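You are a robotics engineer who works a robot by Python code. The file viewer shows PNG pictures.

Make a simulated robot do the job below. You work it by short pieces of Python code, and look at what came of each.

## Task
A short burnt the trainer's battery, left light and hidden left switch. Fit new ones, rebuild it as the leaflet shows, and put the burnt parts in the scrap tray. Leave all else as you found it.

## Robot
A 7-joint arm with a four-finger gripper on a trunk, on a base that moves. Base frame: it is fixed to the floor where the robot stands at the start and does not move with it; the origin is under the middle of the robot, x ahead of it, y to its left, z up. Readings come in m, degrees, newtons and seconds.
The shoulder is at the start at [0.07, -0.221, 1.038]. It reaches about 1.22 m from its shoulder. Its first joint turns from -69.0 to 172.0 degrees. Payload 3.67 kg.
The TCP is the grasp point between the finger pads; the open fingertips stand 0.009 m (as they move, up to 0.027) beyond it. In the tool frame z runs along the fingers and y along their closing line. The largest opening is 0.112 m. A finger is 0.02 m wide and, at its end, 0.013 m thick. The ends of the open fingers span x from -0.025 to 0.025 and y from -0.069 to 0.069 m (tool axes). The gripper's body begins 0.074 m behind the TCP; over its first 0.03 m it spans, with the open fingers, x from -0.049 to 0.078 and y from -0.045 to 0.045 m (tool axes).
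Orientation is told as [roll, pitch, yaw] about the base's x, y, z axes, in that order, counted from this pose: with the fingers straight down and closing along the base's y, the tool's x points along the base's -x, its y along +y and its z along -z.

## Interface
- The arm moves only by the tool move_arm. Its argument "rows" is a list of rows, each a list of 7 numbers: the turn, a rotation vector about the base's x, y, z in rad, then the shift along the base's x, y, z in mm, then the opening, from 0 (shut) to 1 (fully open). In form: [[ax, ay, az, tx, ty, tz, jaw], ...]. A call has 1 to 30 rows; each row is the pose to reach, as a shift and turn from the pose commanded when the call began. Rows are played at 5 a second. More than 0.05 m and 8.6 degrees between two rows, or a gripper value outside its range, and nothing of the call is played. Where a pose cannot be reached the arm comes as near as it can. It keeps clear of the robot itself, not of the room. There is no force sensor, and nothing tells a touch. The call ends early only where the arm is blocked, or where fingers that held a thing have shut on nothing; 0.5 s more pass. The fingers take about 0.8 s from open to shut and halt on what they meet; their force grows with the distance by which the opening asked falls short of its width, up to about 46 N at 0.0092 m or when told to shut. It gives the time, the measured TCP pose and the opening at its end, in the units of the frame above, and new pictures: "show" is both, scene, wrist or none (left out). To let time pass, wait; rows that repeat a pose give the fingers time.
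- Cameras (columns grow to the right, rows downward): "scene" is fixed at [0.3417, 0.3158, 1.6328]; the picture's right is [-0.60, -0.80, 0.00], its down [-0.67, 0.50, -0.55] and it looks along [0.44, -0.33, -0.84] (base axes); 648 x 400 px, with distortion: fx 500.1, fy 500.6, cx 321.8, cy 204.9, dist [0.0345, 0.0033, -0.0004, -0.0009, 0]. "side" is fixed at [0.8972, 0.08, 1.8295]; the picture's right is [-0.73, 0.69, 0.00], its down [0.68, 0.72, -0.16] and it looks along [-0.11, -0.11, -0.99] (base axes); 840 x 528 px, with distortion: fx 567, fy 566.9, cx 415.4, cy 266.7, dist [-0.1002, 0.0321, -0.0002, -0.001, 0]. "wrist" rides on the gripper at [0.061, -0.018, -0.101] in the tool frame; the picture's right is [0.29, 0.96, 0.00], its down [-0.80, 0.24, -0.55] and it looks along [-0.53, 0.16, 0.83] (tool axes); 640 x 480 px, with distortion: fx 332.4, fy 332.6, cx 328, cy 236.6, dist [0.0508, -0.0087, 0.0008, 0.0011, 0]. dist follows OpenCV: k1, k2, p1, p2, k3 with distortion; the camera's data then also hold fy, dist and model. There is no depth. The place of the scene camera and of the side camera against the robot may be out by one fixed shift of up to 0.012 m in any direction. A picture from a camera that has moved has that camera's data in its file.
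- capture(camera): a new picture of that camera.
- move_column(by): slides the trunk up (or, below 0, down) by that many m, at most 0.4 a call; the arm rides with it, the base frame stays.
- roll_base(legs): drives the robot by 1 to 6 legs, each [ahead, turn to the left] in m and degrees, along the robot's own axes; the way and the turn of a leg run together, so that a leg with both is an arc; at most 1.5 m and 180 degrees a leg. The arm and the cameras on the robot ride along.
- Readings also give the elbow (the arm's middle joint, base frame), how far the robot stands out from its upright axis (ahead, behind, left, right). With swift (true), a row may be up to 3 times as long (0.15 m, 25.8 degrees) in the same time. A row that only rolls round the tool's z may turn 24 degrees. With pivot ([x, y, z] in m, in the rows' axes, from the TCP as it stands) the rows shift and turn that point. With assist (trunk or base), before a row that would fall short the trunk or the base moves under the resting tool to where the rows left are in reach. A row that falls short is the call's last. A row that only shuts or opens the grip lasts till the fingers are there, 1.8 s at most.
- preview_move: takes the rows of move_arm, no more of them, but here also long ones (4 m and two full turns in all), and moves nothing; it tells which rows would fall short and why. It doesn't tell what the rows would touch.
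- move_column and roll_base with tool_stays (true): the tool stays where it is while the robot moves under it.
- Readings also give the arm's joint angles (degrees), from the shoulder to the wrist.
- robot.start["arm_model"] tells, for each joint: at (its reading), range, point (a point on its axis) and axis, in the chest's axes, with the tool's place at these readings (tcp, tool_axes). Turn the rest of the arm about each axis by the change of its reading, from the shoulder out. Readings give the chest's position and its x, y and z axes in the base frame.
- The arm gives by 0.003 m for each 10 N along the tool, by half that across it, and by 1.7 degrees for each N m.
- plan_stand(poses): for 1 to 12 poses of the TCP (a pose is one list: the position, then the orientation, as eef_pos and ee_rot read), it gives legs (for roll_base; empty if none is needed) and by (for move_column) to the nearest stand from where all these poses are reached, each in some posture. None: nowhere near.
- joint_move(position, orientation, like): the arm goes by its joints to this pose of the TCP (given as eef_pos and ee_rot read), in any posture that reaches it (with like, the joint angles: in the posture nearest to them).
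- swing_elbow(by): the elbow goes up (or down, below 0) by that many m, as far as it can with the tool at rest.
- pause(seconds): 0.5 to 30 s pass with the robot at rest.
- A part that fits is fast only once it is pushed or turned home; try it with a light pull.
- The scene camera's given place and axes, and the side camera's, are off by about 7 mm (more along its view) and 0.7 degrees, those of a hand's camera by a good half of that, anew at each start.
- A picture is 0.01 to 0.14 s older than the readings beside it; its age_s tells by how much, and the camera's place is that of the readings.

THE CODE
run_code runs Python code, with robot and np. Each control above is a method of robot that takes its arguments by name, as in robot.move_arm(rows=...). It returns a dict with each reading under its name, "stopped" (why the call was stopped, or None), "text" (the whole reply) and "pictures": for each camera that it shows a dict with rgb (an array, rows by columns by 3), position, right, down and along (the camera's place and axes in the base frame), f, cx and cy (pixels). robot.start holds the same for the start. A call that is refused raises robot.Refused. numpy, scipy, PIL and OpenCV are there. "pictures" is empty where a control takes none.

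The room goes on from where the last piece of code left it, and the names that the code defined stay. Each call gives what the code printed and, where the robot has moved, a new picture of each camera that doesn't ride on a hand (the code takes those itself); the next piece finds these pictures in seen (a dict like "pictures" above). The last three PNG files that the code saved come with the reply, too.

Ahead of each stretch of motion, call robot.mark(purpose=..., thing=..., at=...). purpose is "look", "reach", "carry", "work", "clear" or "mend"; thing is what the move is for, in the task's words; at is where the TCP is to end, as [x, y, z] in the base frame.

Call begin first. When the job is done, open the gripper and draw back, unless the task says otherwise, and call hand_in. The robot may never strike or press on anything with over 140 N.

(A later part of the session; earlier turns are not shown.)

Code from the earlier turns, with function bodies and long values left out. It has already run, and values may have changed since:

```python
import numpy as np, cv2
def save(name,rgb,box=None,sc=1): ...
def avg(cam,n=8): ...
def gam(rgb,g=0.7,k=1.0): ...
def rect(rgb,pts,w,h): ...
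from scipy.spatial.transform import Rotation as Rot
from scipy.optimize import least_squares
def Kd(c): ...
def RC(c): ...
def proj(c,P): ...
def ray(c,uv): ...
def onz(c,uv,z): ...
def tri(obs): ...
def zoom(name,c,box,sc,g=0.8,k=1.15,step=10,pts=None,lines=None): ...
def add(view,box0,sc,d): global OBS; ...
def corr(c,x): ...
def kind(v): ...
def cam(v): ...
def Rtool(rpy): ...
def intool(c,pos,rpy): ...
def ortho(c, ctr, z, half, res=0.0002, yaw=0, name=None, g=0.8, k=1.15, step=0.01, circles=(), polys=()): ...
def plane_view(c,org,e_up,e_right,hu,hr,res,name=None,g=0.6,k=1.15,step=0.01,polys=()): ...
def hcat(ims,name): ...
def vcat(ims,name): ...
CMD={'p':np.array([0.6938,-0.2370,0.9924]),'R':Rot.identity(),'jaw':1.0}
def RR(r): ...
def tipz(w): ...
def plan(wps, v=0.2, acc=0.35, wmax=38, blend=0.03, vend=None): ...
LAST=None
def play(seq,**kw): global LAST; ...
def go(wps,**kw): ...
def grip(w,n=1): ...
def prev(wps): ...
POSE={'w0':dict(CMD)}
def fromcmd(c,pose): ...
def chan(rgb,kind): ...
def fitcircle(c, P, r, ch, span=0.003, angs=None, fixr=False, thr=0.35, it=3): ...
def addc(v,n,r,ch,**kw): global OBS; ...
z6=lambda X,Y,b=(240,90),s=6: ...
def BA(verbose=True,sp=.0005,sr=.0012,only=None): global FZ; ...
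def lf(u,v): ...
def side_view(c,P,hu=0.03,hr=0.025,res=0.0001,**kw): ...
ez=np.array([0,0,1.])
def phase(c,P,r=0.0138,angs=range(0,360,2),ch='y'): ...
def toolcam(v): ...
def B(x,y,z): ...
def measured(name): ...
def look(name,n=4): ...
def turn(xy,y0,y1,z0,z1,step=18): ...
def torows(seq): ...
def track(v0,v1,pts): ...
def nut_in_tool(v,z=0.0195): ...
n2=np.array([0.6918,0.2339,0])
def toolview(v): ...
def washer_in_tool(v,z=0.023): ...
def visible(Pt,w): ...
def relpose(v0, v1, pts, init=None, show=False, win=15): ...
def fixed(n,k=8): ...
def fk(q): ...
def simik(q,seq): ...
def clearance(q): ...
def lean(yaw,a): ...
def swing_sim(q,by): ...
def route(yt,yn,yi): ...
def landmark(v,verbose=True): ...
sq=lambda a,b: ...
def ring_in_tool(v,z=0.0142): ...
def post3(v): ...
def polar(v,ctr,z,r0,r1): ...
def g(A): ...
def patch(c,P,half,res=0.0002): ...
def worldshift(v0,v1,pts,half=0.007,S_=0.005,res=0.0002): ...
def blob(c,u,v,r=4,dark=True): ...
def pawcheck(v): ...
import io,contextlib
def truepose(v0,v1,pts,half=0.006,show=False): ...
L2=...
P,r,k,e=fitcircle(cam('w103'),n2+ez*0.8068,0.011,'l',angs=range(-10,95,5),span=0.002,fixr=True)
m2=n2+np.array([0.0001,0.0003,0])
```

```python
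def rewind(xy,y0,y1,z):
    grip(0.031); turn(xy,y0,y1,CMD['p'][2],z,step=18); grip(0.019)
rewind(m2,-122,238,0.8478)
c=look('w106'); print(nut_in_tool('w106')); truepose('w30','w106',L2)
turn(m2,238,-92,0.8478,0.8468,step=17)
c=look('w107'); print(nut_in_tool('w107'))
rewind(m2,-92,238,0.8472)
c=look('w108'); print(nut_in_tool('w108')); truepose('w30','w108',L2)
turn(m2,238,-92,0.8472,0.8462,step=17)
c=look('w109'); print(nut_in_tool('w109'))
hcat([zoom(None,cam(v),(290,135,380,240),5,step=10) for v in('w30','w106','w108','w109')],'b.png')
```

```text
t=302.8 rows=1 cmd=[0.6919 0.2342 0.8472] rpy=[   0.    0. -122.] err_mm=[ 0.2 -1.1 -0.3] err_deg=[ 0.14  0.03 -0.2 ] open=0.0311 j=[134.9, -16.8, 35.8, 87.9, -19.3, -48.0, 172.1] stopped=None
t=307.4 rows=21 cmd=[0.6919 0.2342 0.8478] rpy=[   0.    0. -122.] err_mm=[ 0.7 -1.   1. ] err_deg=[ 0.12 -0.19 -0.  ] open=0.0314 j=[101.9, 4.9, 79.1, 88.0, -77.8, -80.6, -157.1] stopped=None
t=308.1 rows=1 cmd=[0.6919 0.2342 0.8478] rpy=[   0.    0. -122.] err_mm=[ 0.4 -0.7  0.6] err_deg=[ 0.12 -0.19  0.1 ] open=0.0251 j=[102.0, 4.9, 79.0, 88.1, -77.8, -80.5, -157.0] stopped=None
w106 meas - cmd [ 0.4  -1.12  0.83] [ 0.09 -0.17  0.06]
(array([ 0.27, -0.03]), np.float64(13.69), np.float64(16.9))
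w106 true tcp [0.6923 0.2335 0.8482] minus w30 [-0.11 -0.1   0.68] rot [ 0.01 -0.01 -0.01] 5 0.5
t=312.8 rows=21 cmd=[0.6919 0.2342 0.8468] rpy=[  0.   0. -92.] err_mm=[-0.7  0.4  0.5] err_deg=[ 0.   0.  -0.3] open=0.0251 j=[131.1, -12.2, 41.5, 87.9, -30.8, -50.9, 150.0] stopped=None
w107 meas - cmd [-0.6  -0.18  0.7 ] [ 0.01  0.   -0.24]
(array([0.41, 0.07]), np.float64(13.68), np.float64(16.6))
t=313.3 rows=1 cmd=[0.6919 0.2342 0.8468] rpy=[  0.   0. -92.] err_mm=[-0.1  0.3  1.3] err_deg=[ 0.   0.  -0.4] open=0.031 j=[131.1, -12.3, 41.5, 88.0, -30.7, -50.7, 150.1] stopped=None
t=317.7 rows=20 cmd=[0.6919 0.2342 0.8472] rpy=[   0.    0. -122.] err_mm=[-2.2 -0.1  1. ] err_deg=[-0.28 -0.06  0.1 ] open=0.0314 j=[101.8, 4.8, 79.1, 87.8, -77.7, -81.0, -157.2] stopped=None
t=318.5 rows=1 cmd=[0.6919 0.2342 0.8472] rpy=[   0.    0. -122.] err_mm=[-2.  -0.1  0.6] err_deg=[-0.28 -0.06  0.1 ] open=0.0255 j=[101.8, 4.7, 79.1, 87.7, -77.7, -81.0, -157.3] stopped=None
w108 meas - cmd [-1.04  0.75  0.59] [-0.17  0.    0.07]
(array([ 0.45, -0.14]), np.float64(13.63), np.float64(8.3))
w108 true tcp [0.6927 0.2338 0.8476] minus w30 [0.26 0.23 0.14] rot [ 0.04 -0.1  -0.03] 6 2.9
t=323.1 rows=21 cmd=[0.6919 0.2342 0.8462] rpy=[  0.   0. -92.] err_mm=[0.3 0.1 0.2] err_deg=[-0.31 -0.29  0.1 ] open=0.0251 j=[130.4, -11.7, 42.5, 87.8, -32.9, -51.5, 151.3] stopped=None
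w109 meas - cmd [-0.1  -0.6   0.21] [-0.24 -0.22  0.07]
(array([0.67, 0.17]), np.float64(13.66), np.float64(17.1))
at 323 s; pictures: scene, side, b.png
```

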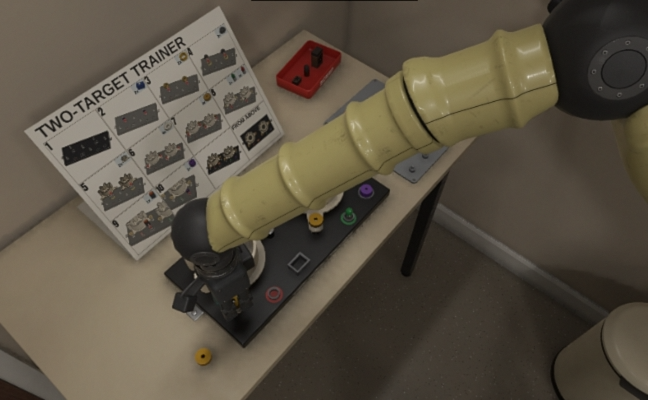

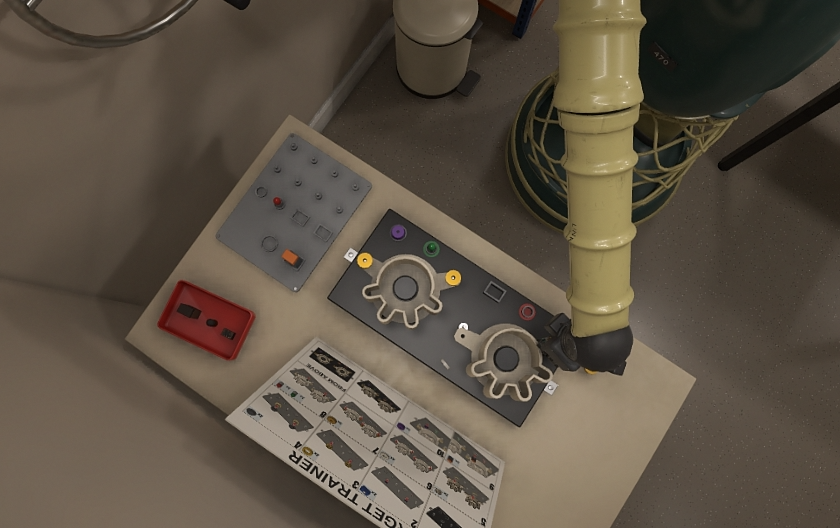

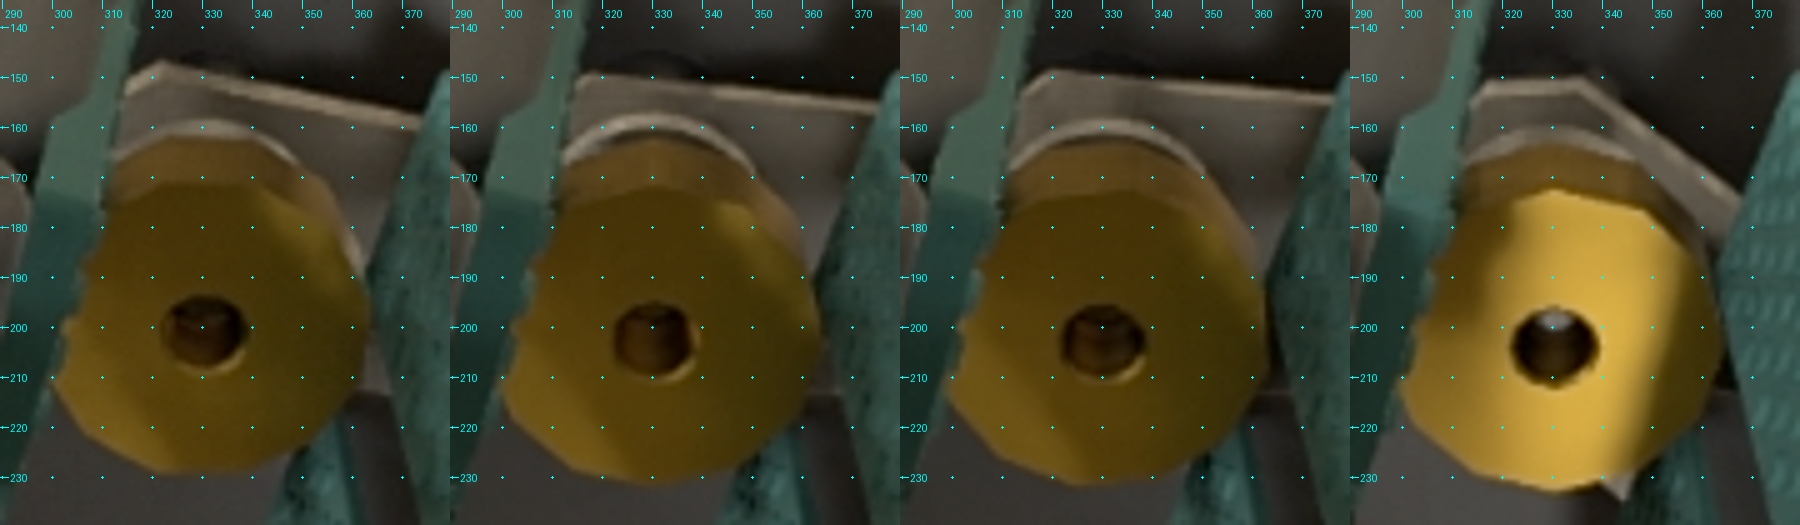

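```python
s=fixed('side',16); sc=fixed('scene',16); SMIS=s; SCMIS=sc
zoom('a.png',s,(400,290,600,430),7,step=10)
zoom('b.png',sc,(160,170,340,340),7,step=10)
hcat([zoom(None,cam(v),(0,0,640,480),1.5,step=40) for v in('w106','w109')],'c.png')
```

```text
at 323 s; pictures: a.png, b.png, c.png
```

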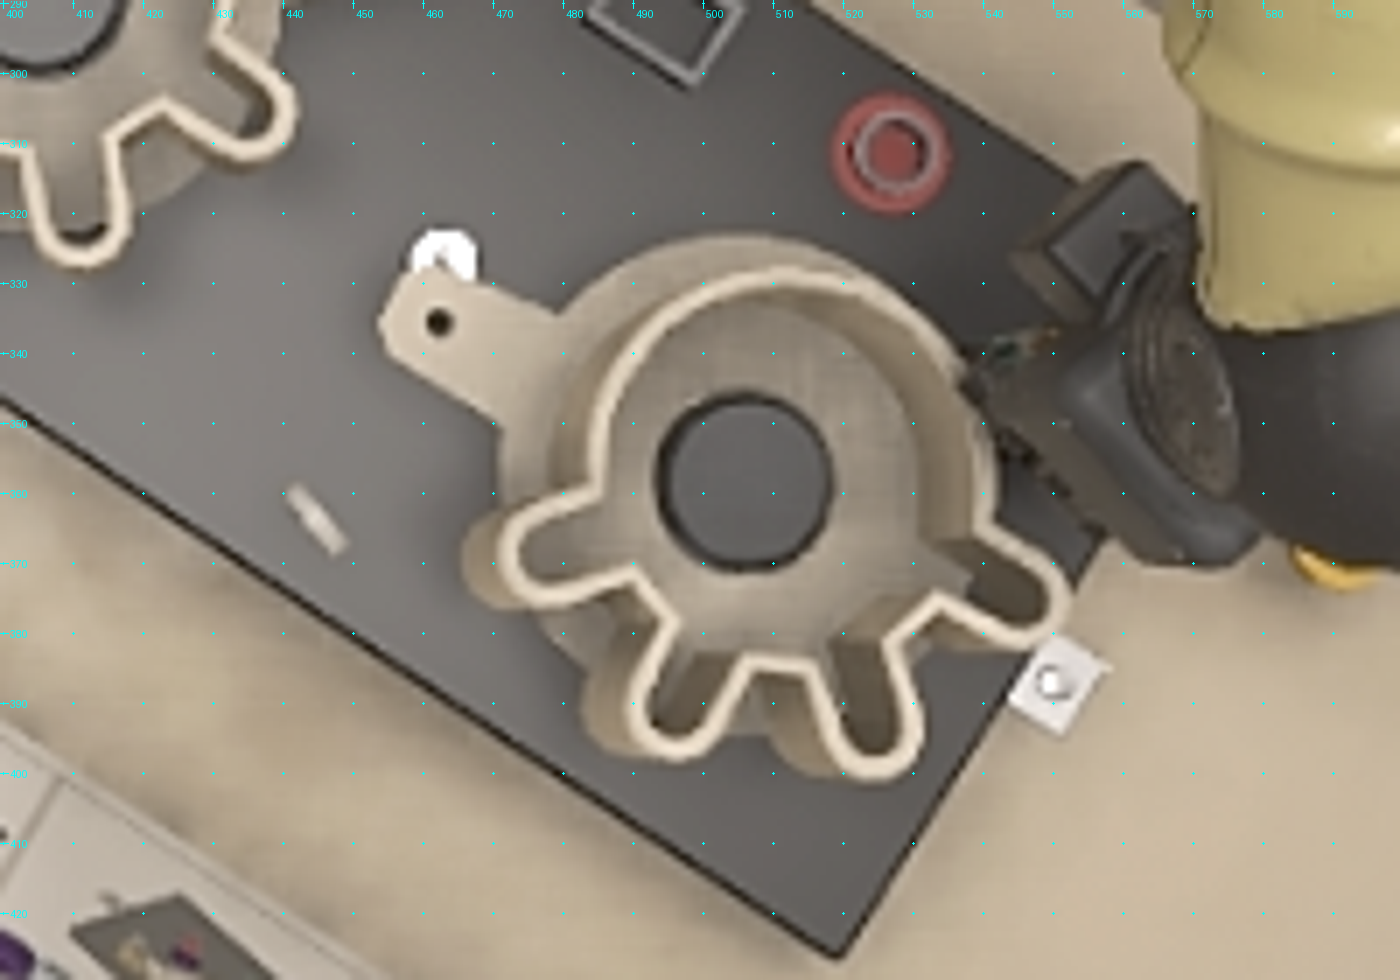

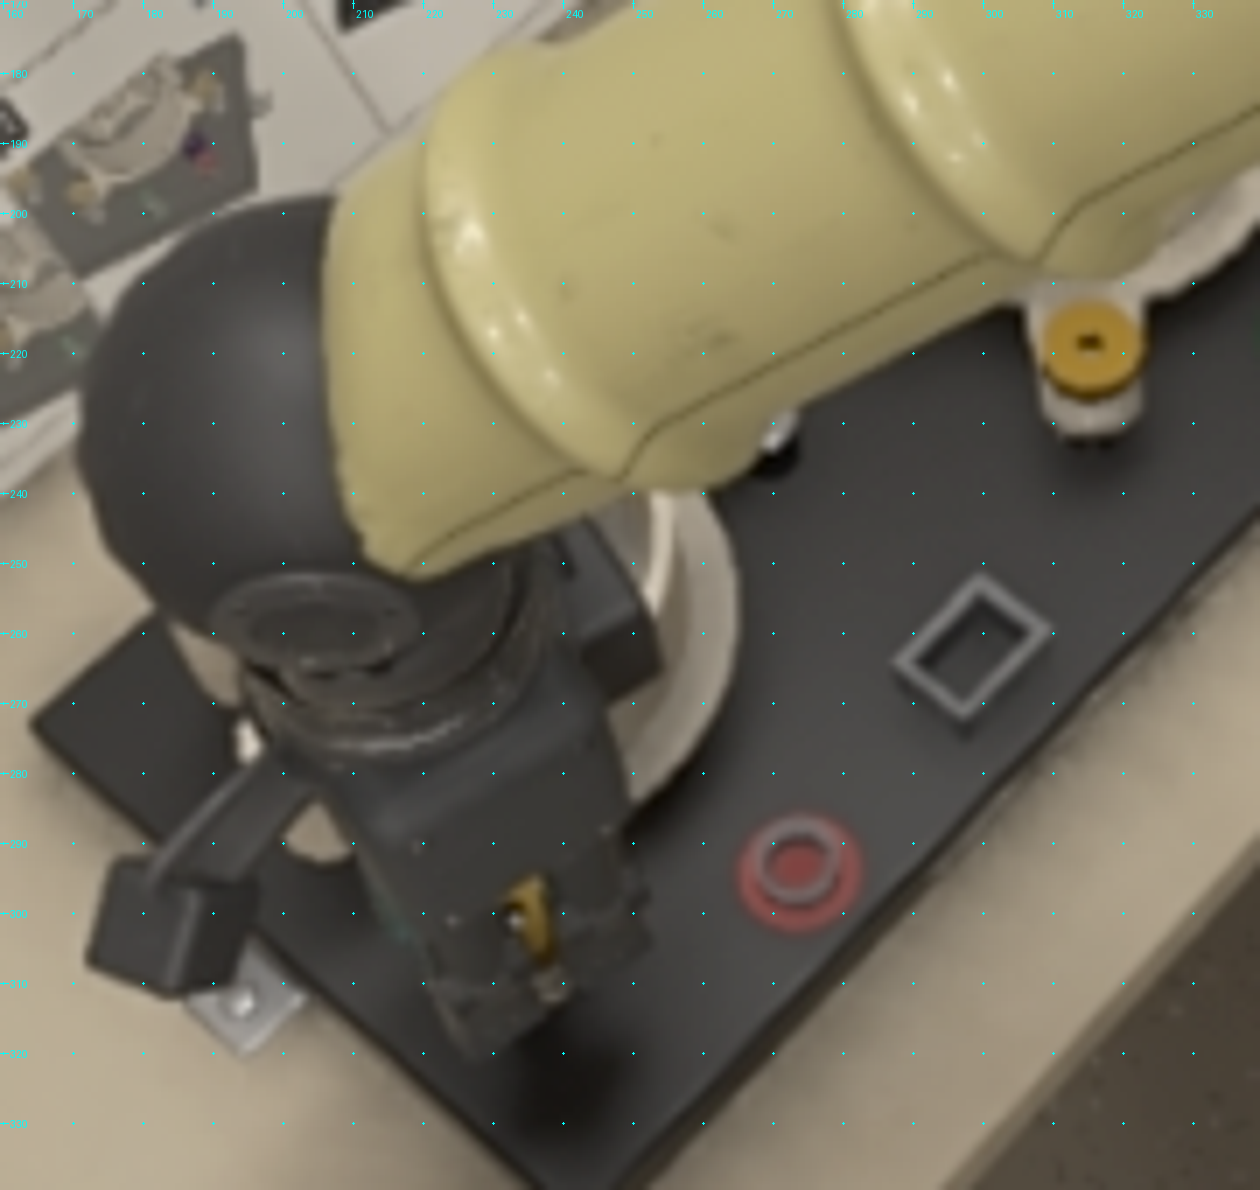

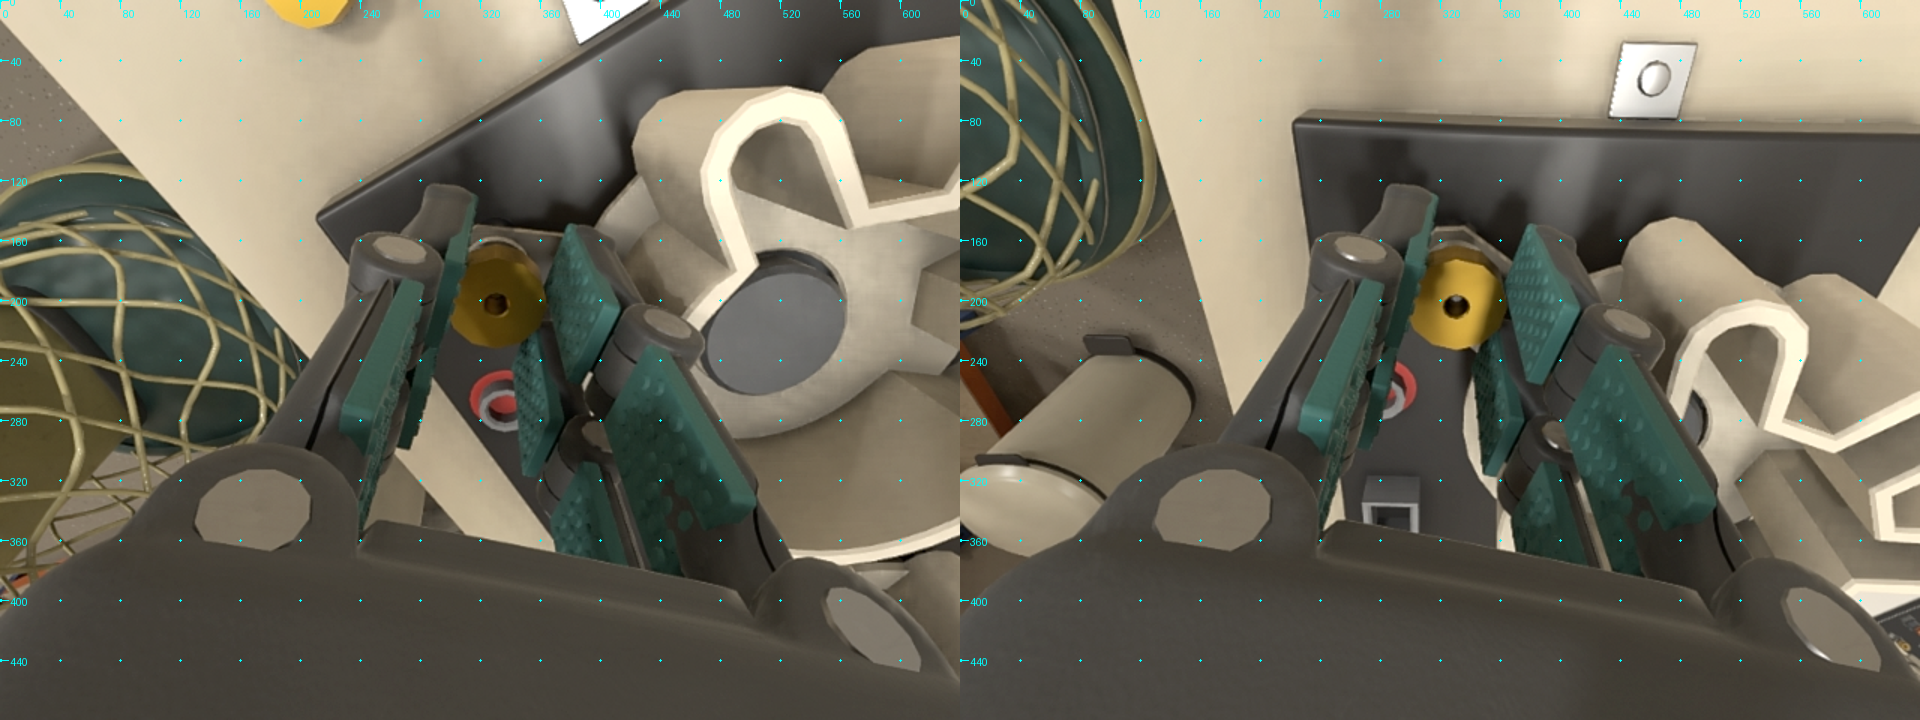

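```python
ims=[plane_view(toolcam(v),(0.025,0,-0.005),(0,0,-1),(0,1,0),0.04,0.05,0.00011,g=0.6) for v in('w91','w102')]
hcat(ims,'a.png')
print('washer',onz(s,np.array([444.7,363.8]),0.795),onz(s,np.array([441.5,359.5]),0.795),onz(s,np.array([448,368.]),0.795))
print('cap',onz(s,np.array([505.9,358.5]),0.8135),'inner hole',onz(s,np.array([462.3,335.6]),0.8068))
hcat([zoom(None,cam(v),(0,0,640,480),1.5,step=40) for v in('w105','w108')],'c.png')
ortho(s,n2,0.856,0.09,0.0002,name='b.png',circles=[(0,0,0.04),(0,0,0.05)])
```

```text
washer [0.8565 0.1267 0.795 ] [0.8553 0.1171 0.795 ] [0.8573 0.1363 0.795 ]
cap [0.771  0.1947 0.8135] inner hole [0.7989 0.1116 0.8068]
at 323 s; pictures: a.png, c.png, b.png
```

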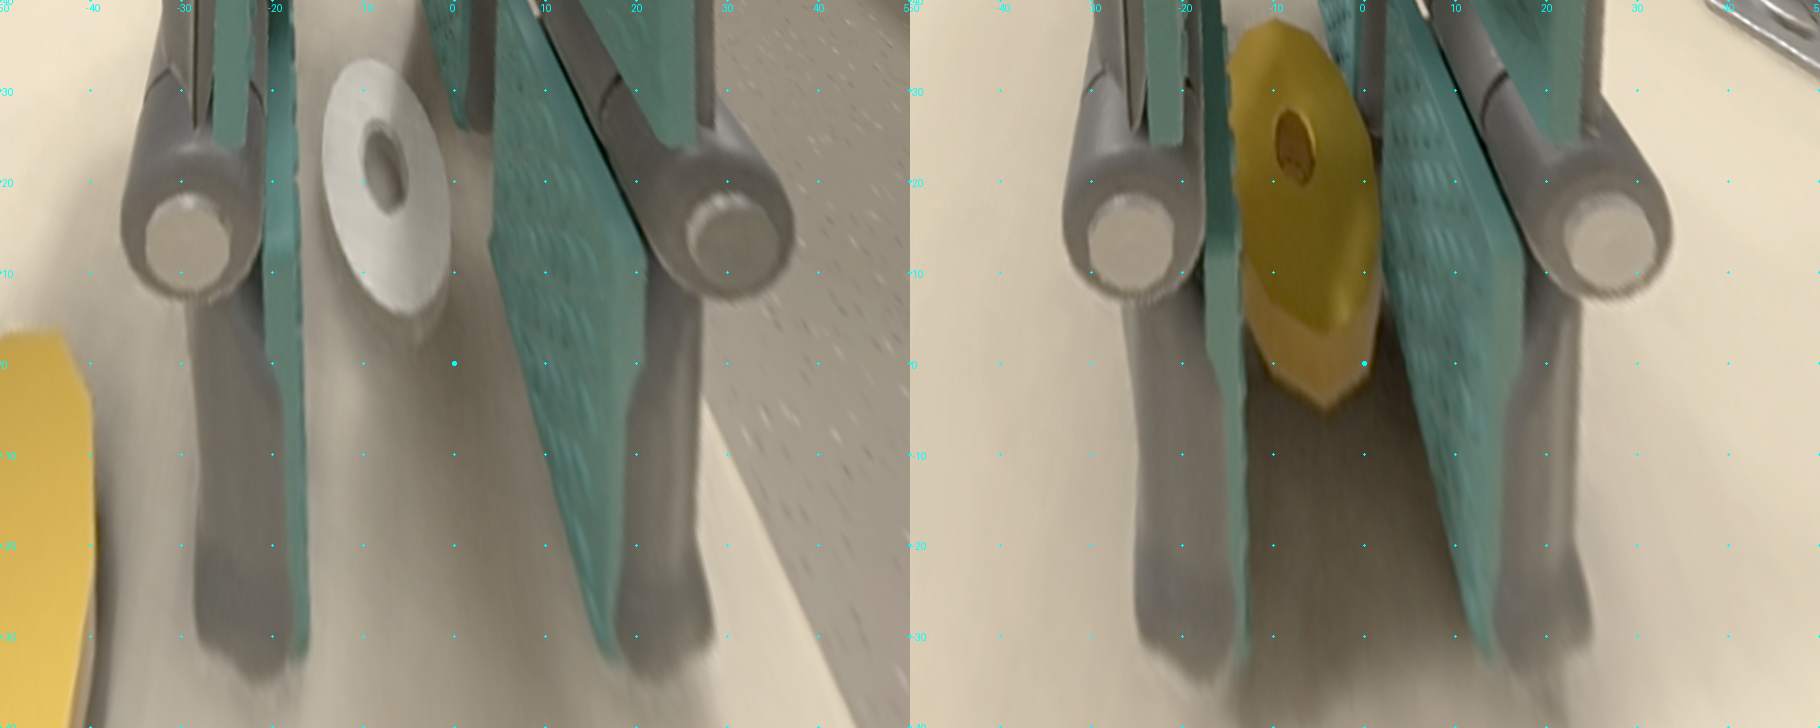

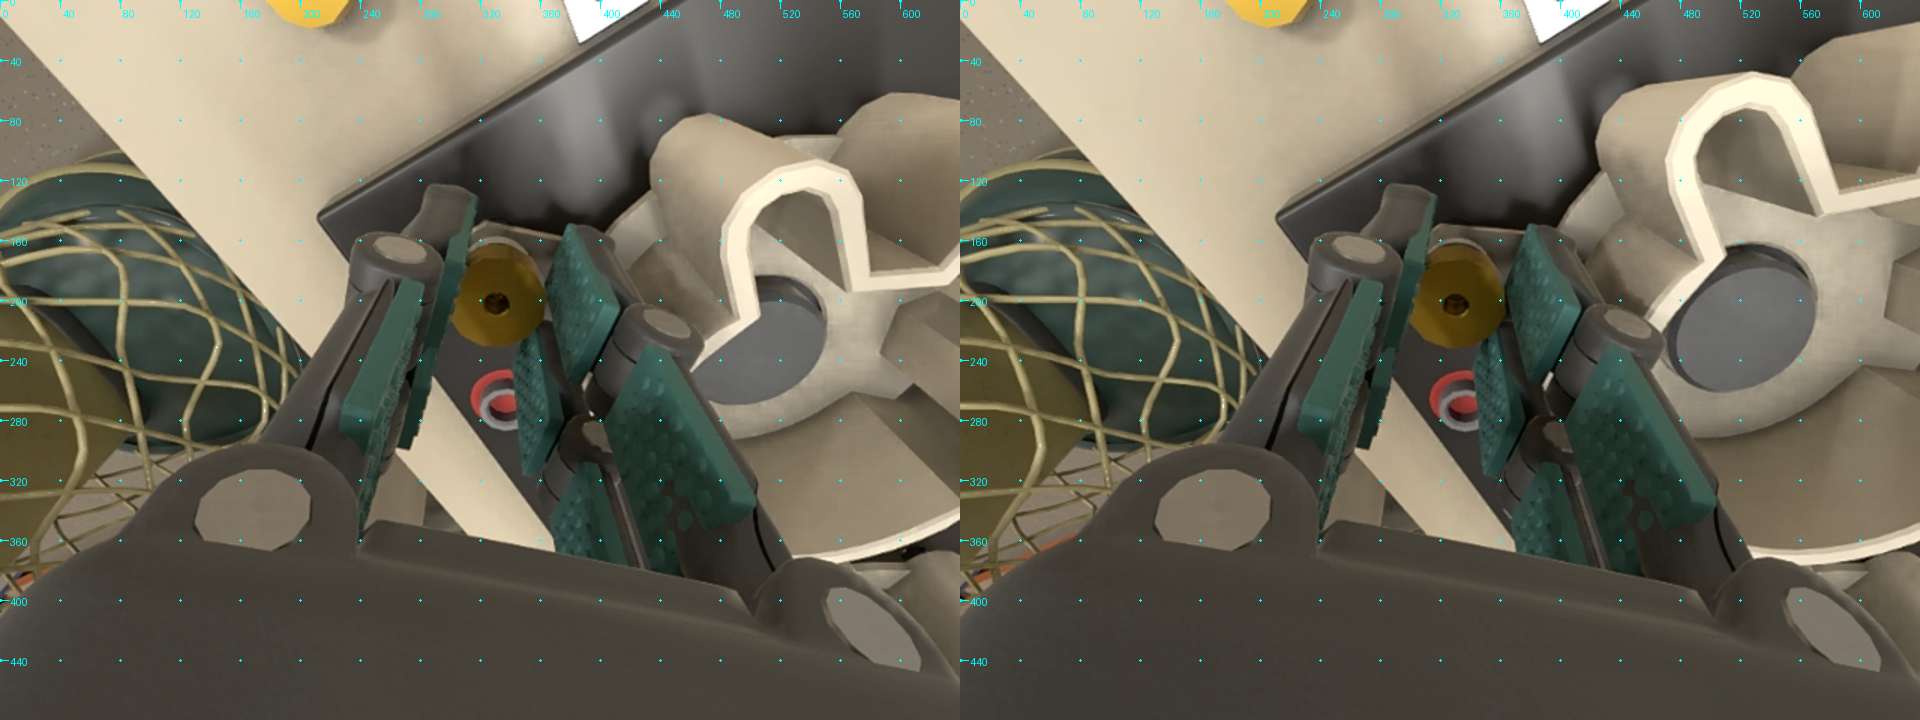

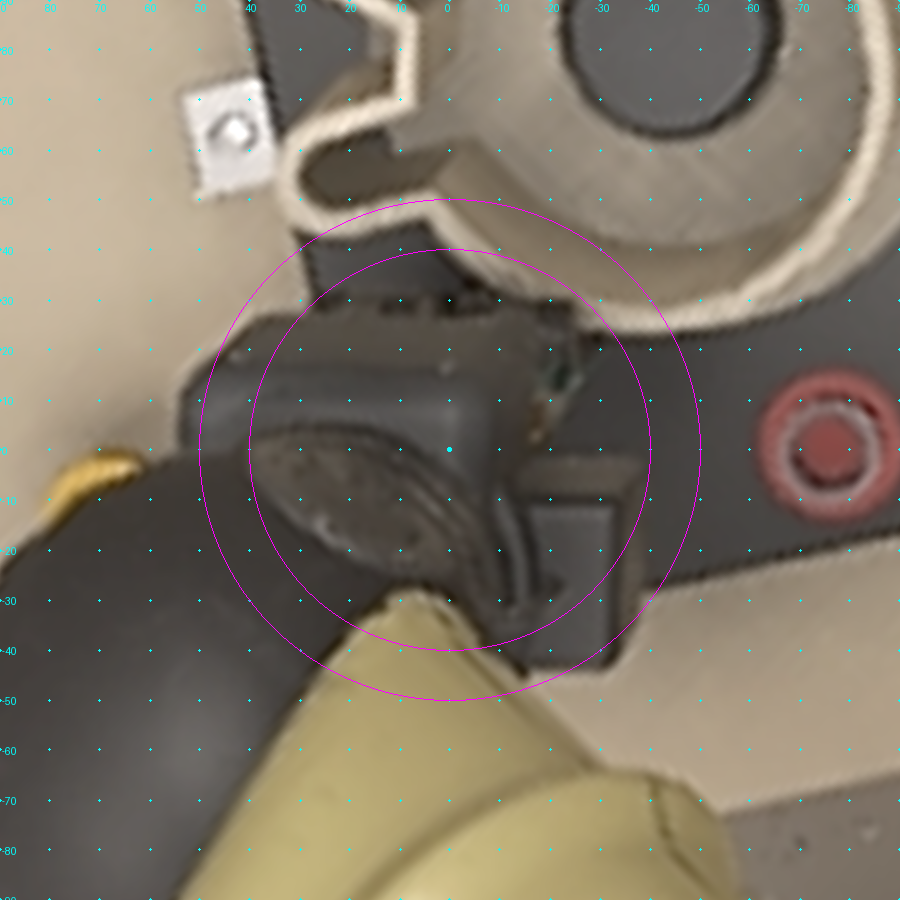

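```python
robot.mark(purpose='mend',thing='unscrew the outer nut to reseat the left target',at=[0.6919,0.2342,0.85])
turn(m2,-92,238,0.8470,0.8485,step=17)
L2s=[(212,144,0.7812),(388,27,0.761),(318,256,0.7812),(205,16,0.774),(448,2,0.7812),(328,284,0.795),(330,249,0.7812),(378,8,0.761)]
c=look('w110'); print(nut_in_tool('w110')); truepose('w30','w110',L2s)
s=fixed('side')
hcat([zoom(None,s,(420,300,600,420),5,step=10),zoom(None,c,(290,135,380,240),5,step=10),zoom(None,cam('w104'),(290,135,380,240),5,step=10)],'a.png')
```

```text
t=327.6 rows=21 cmd=[0.6919 0.2342 0.8485] rpy=[   0.    0. -122.] err_mm=[-0.3 -1.1 -1.3] err_deg=[ 0.  -0.   0.1] open=0.0251 j=[101.6, 4.9, 79.5, 87.9, -78.0, -81.1, -157.0] stopped=None
w110 meas - cmd [-0.27 -0.99 -1.22] [-0.06 -0.02  0.  ]
(array([ 0.2 , -0.02]), np.float64(13.68), np.float64(16.0))
w110 true tcp [0.6926 0.2336 0.8479] minus w30 [0.11 0.07 0.41] rot [0.01 0.01 0.08] 8 3.5
at 328 s; pictures: scene, side, a.png
```

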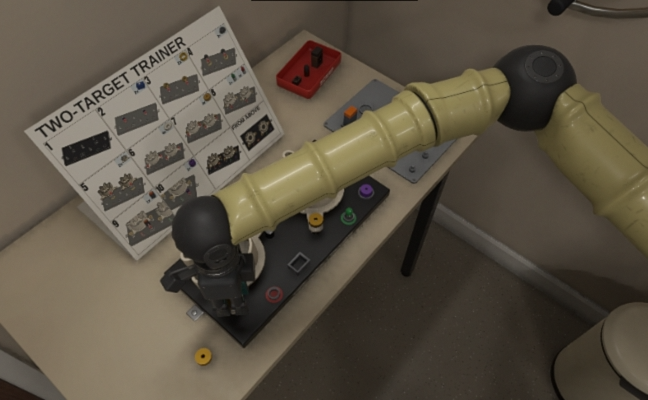

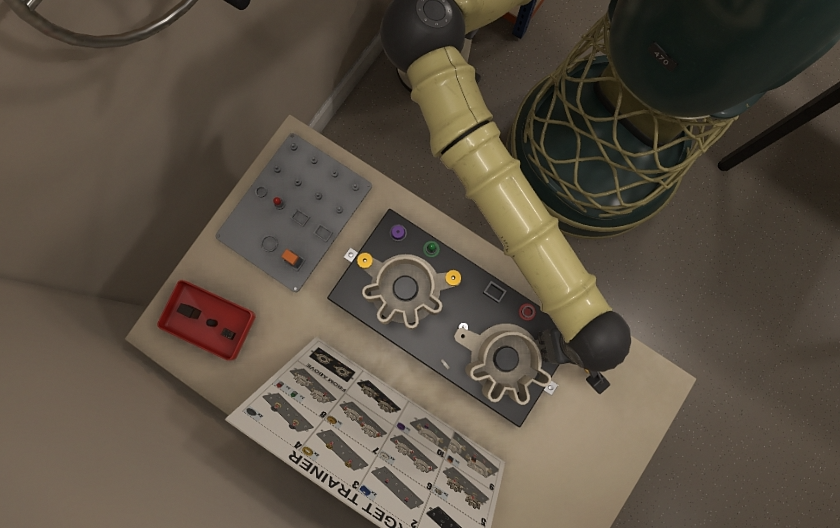

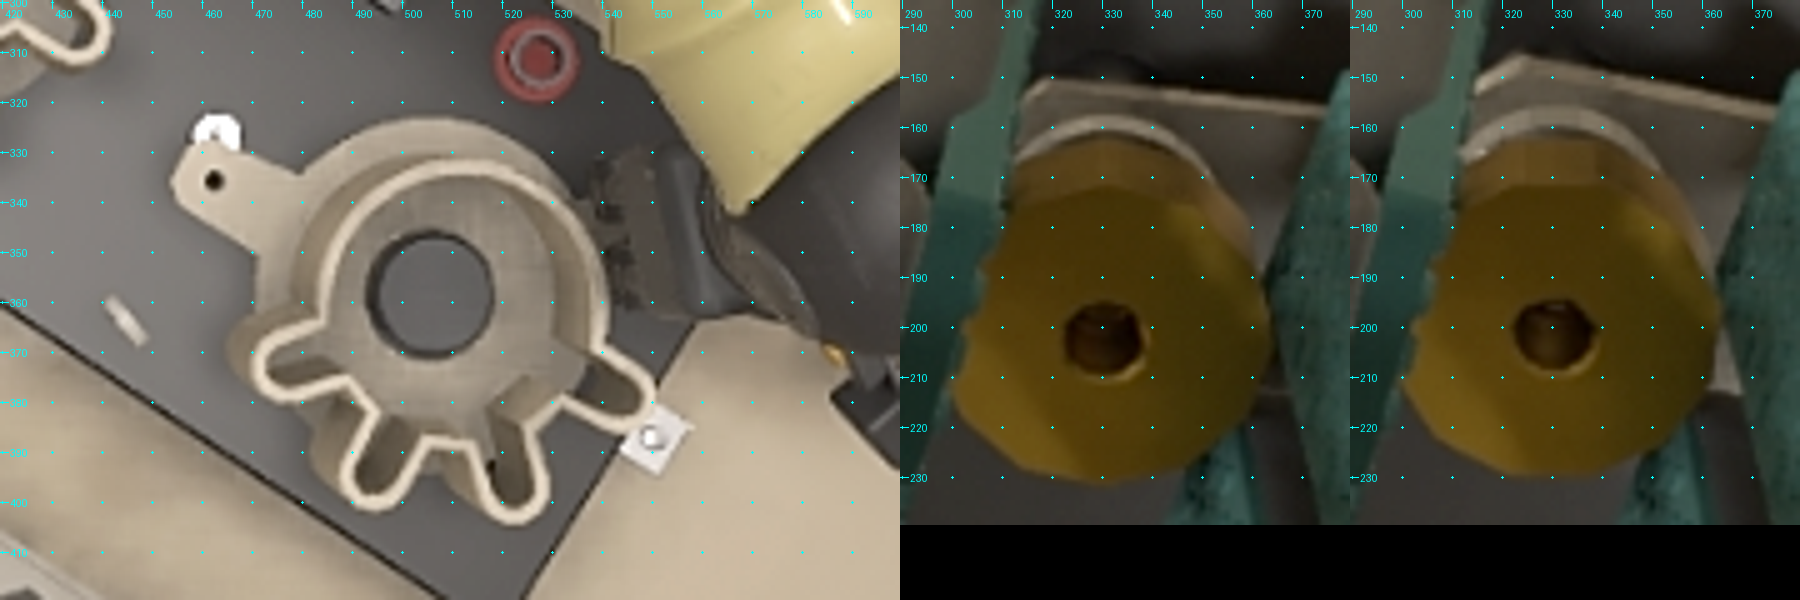

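```python
def rewind(xy,y0,y1,z1,away,w=0.034,lift=0.016,off=0.007):
    z0=CMD['p'][2]; u=np.array([np.cos(np.radians(away)),np.sin(np.radians(away)),0])*off; sg=np.sign(y1-y0); j=w/0.112; zt=max(z0,z1)+lift
    S=[(CMD['p'].copy(),RR(y0),j),(xy+ez*(z0+0.008),RR(y0),j),(xy+u*0.4+ez*(zt-0.001),RR(y0),j),(xy+u+ez*zt,RR(y0+sg*6),j)]
    n=int(np.ceil((abs(y1-y0)-12)/19))+1; wv=np.ones(n); wv[0]=wv[-1]=0.6; f=np.cumsum(wv)/wv.sum()
    S+=[(xy+u+ez*zt,RR(y0+sg*6+(y1-y0-sg*12)*a),j) for a in f]
    S+=[(xy+u*0.4+ez*zt,RR(y1),j),(xy+ez*(zt-0.004),RR(y1),j),(xy+ez*(z1+0.004),RR(y1),j),(xy+ez*z1,RR(y1),j)]
    return play(S)
rewind(m2,238,-107,0.8482,150)
c=look('w111'); print(nut_in_tool('w111'))
s=fixed('side')
hcat([zoom(None,s,(420,300,600,420),5,step=10),zoom(None,c,(240,100,560,340),2.5,step=20)],'a.png')
```

```text
t=333.6 rows=27 cmd=[0.6919 0.2342 0.8482] rpy=[   0.    0. -107.] err_mm=[-0.1 -1.2 -0.6] err_deg=[0.09 0.29 0.2 ] open=0.0343 j=[132.9, -14.1, 39.0, 87.8, -25.7, -49.6, 161.1] stopped=None
w111 meas - cmd [ 0.07 -1.54 -0.28] [0.05 0.14 0.19]
(array([-0.04, -0.27]), np.float64(13.64), np.float64(0.8))
at 334 s; pictures: scene, side, a.png
```

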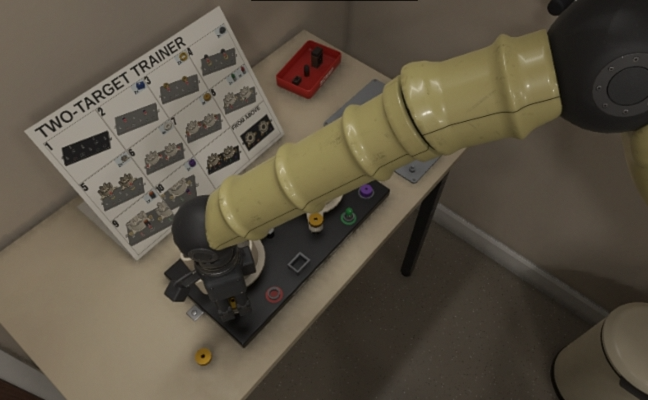

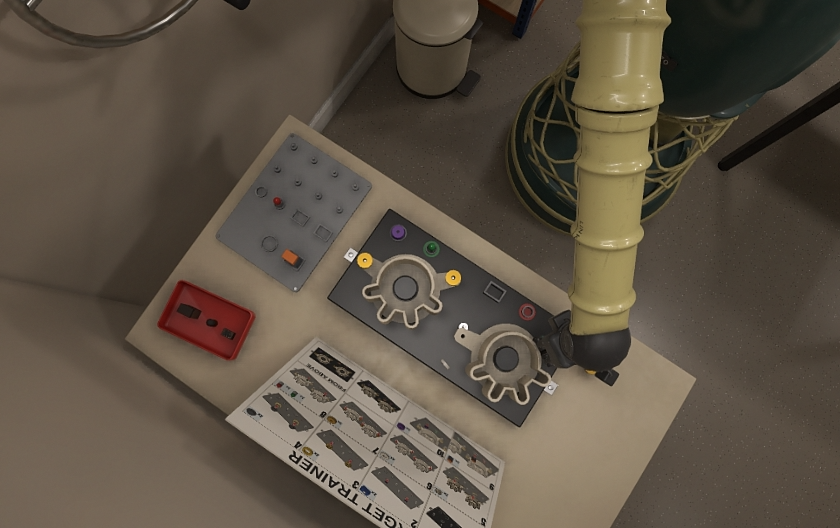

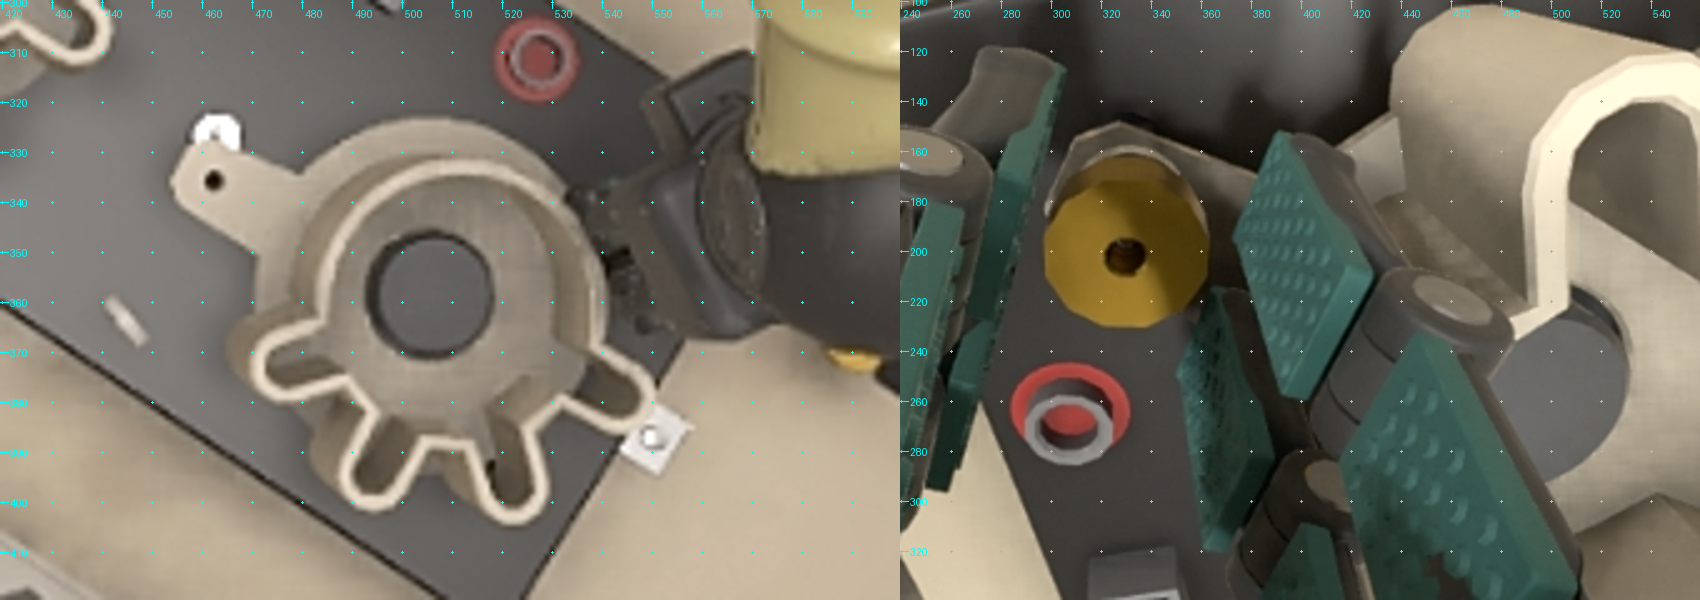

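```python
grip(0.019)
turn(m2,-107,238,0.8486,0.8510,step=17)
c=look('w112'); print(nut_in_tool('w112')); truepose('w30','w112',L2s); print(LAST['text'])
s=fixed('side')
hcat([zoom(None,s,(420,300,600,420),5,step=10),zoom(None,c,(290,135,380,240),5,step=10),zoom(None,cam('w104'),(290,135,380,240),5,step=10)],'a.png')
```

```text
t=334.4 rows=1 cmd=[0.6919 0.2342 0.8482] rpy=[   0.    0. -107.] err_mm=[-0.4 -0.8  0.4] err_deg=[0.09 0.29 0.3 ] open=0.0256 j=[132.9, -14.1, 39.0, 87.8, -25.6, -49.6, 161.0] stopped=None
t=339.2 rows=22 cmd=[0.6919 0.2342 0.851 ] rpy=[   0.    0. -122.] err_mm=[-0.1 -0.2 -0.3] err_deg=[-0.14 -0.03  0.1 ] open=0.0251 j=[101.8, 4.9, 79.5, 87.8, -77.8, -81.3, -157.2] stopped=None
w112 meas - cmd [ 0.15 -0.03 -0.85] [-0.09  0.01  0.07]
(array([-0.54, -0.31]), np.float64(13.46), np.float64(28.8))
w112 true tcp [0.6925 0.2336 0.8503] minus w30 [0.05 0.05 2.82] rot [ 0.03 -0.01 -0.02] 8 0.7
clock: 339.2
eef_pos: [0.6918, 0.234, 0.8507]
ee_rot: [0.1, -0.1, -121.9]
opening: 0.0251
joint angles: [101.8, 4.9, 79.5, 87.8, -77.8, -81.3, -157.2]
elbow: [0.5809, -0.2315, 1.1376]
joints allow a turn about the tool's z of: [360.0, -10.0]
trunk travel left (down, up): [-0.486, 0.354]
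robot x, y, heading: [-0.001, -0.0004, 0.0]
stands out: [0.742, 0.28, 0.318, 0.305]
chest position: [-0.0006, 0.0005, 1.0373]
chest axes: [[1.0, 0.0001, -0.0003], [-0.0001, 1.0, -0.0001], [0.0003, 0.0001, 1.0]]
at 339 s; pictures: scene, side, a.png
```

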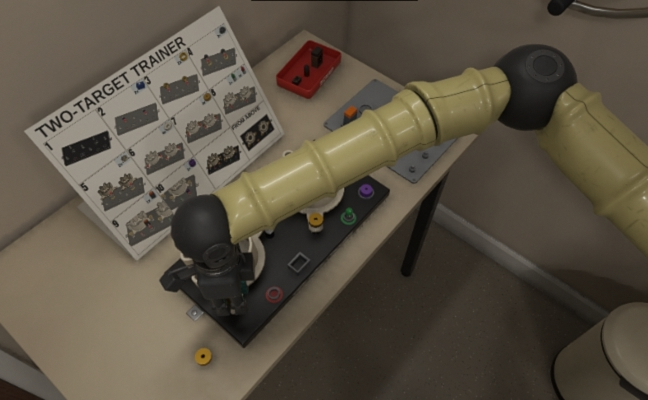

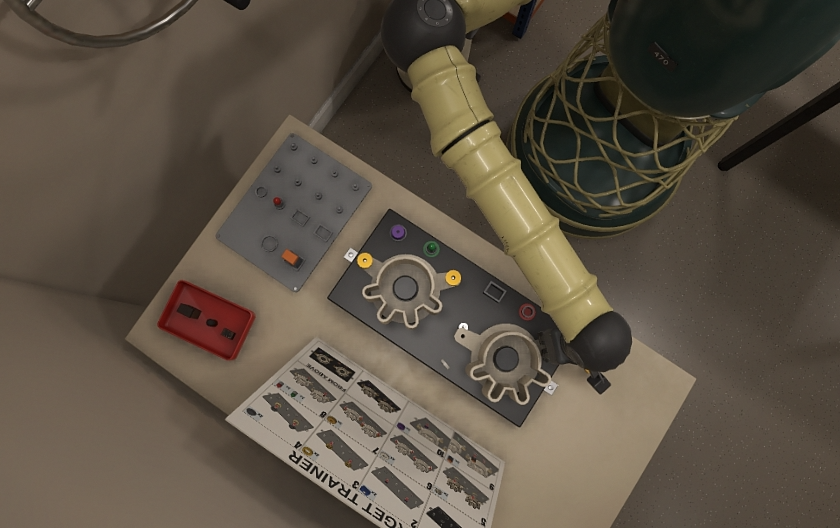

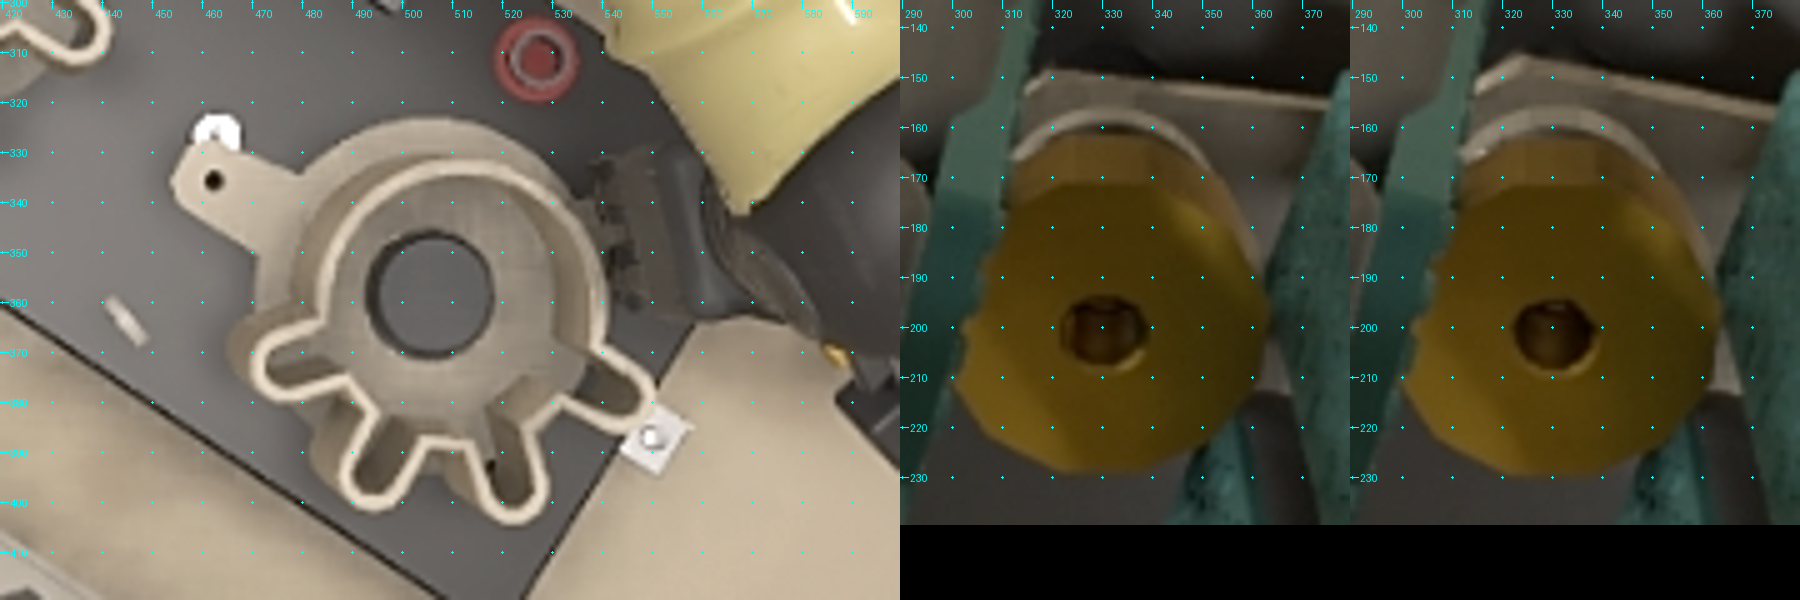

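```python
play([(m2+ez*0.8518,RR(243),CMD['jaw']),(m2+ez*0.8526,RR(249),CMD['jaw'])])
c=look('w113'); print(nut_in_tool('w113')); truepose('w30','w113',L2s[:4]+L2s[5:7]); 
hcat([zoom(None,cam(v),(290,135,380,240),5,step=10) for v in('w112','w113')],'a.png')
```

```text
t=339.9 rows=2 cmd=[0.6919 0.2342 0.8526] rpy=[   0.    0. -111.] err_mm=[-0.1 -0.2 -1.8] err_deg=[-0.06  0.13  0.1 ] open=0.0251 j=[101.2, 5.0, 80.2, 87.8, -78.4, -81.9, -167.9] stopped=None
w113 meas - cmd [ 0.21 -0.2  -2.36] [-0.06  0.05  0.08]
(array([-0.53, -0.29]), np.float64(13.46), np.float64(29.2))
w113 true tcp [0.6927 0.2336 0.8505] minus w30 [0.24 0.08 2.97] rot [ 0.02 -0.01  0.02] 5 1.4
at 340 s; pictures: scene, side, a.png
```

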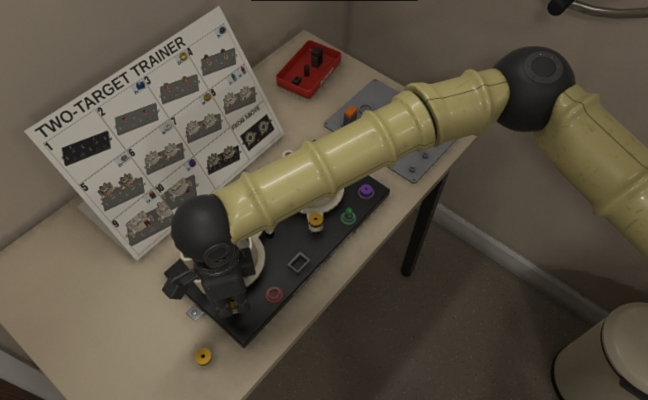

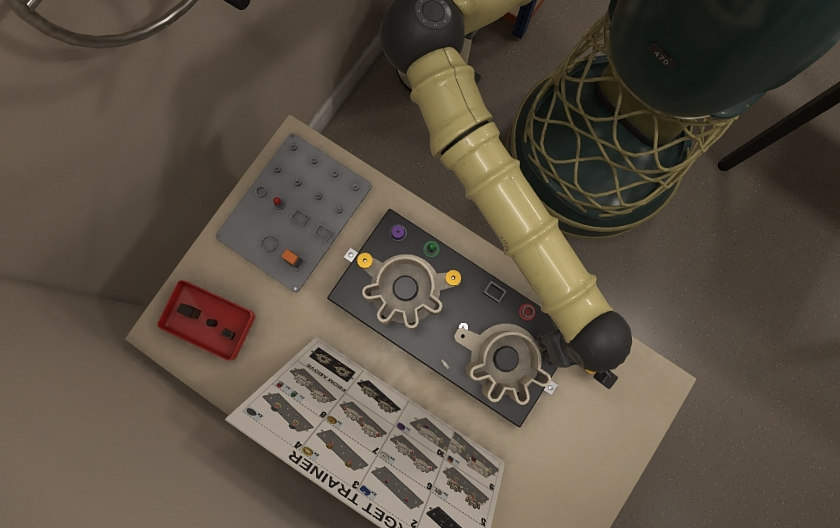

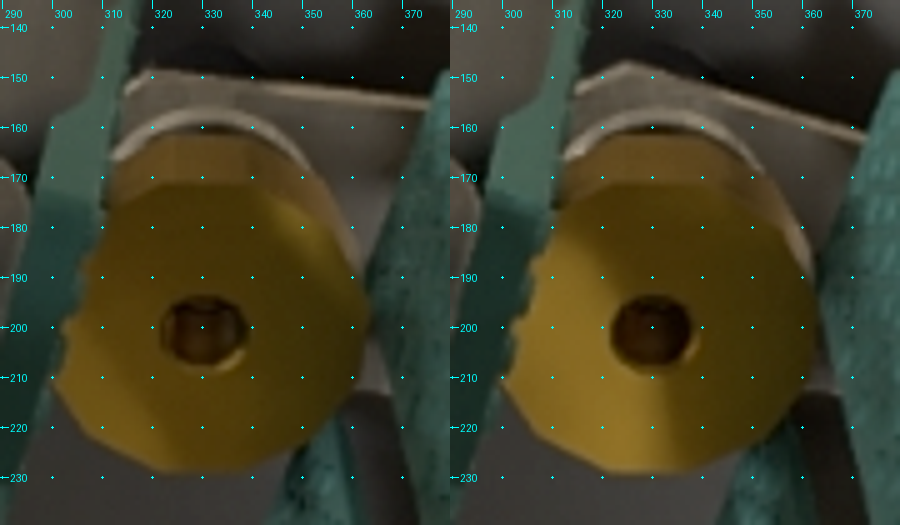

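```python
rewind(m2,249,-21,0.8492,150)
grip(0.019)
turn(m2,-21,148,0.8500,0.8526,step=17)
c=look('w114'); print(nut_in_tool('w114'))
L3=[(194,114,0.761),(318,247,0.7812),(139,270,0.774),(437,160,0.7812),(466,150,0.795),(603,117,0.797),(598,62,0.797)]
truepose('w35','w114',L3)
s=fixed('side')
hcat([zoom(None,s,(420,300,600,420),5,step=10),zoom(None,c,(290,135,380,240),5,step=10)],'a.png')
```

```text
t=345.0 rows=23 cmd=[0.6919 0.2342 0.8492] rpy=[  0.   0. -21.] err_mm=[ 0.2 -0.6  1. ] err_deg=[0.04 0.09 0.1 ] open=0.0342 j=[123.8, -5.1, 51.9, 87.8, -47.4, -57.9, 89.1] stopped=None
t=345.8 rows=1 cmd=[0.6919 0.2342 0.8492] rpy=[  0.   0. -21.] err_mm=[ 0.4 -0.6  1.1] err_deg=[0.04 0.09 0.1 ] open=0.0257 j=[123.7, -5.1, 51.9, 87.8, -47.3, -58.0, 89.1] stopped=None
t=348.4 rows=11 cmd=[0.6919 0.2342 0.8526] rpy=[  0.   0. 148.] err_mm=[-0.3 -0.2 -2.4] err_deg=[-0.03  0.14  0.3 ] open=0.0252 j=[107.1, 3.6, 73.0, 87.9, -71.6, -75.5, -68.9] stopped=None
w114 meas - cmd [ 0.4  -0.3  -2.12] [-0.03  0.15  0.19]
(array([-0.83, -0.25]), np.float64(13.49), np.float64(29.7))
w114 true tcp [0.6921 0.2341 0.8509] minus w35 [ 0.45  0.95 -2.66] rot [ 0.   -0.01 -0.02] 5 1.3
at 348 s; pictures: scene, side, a.png
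```

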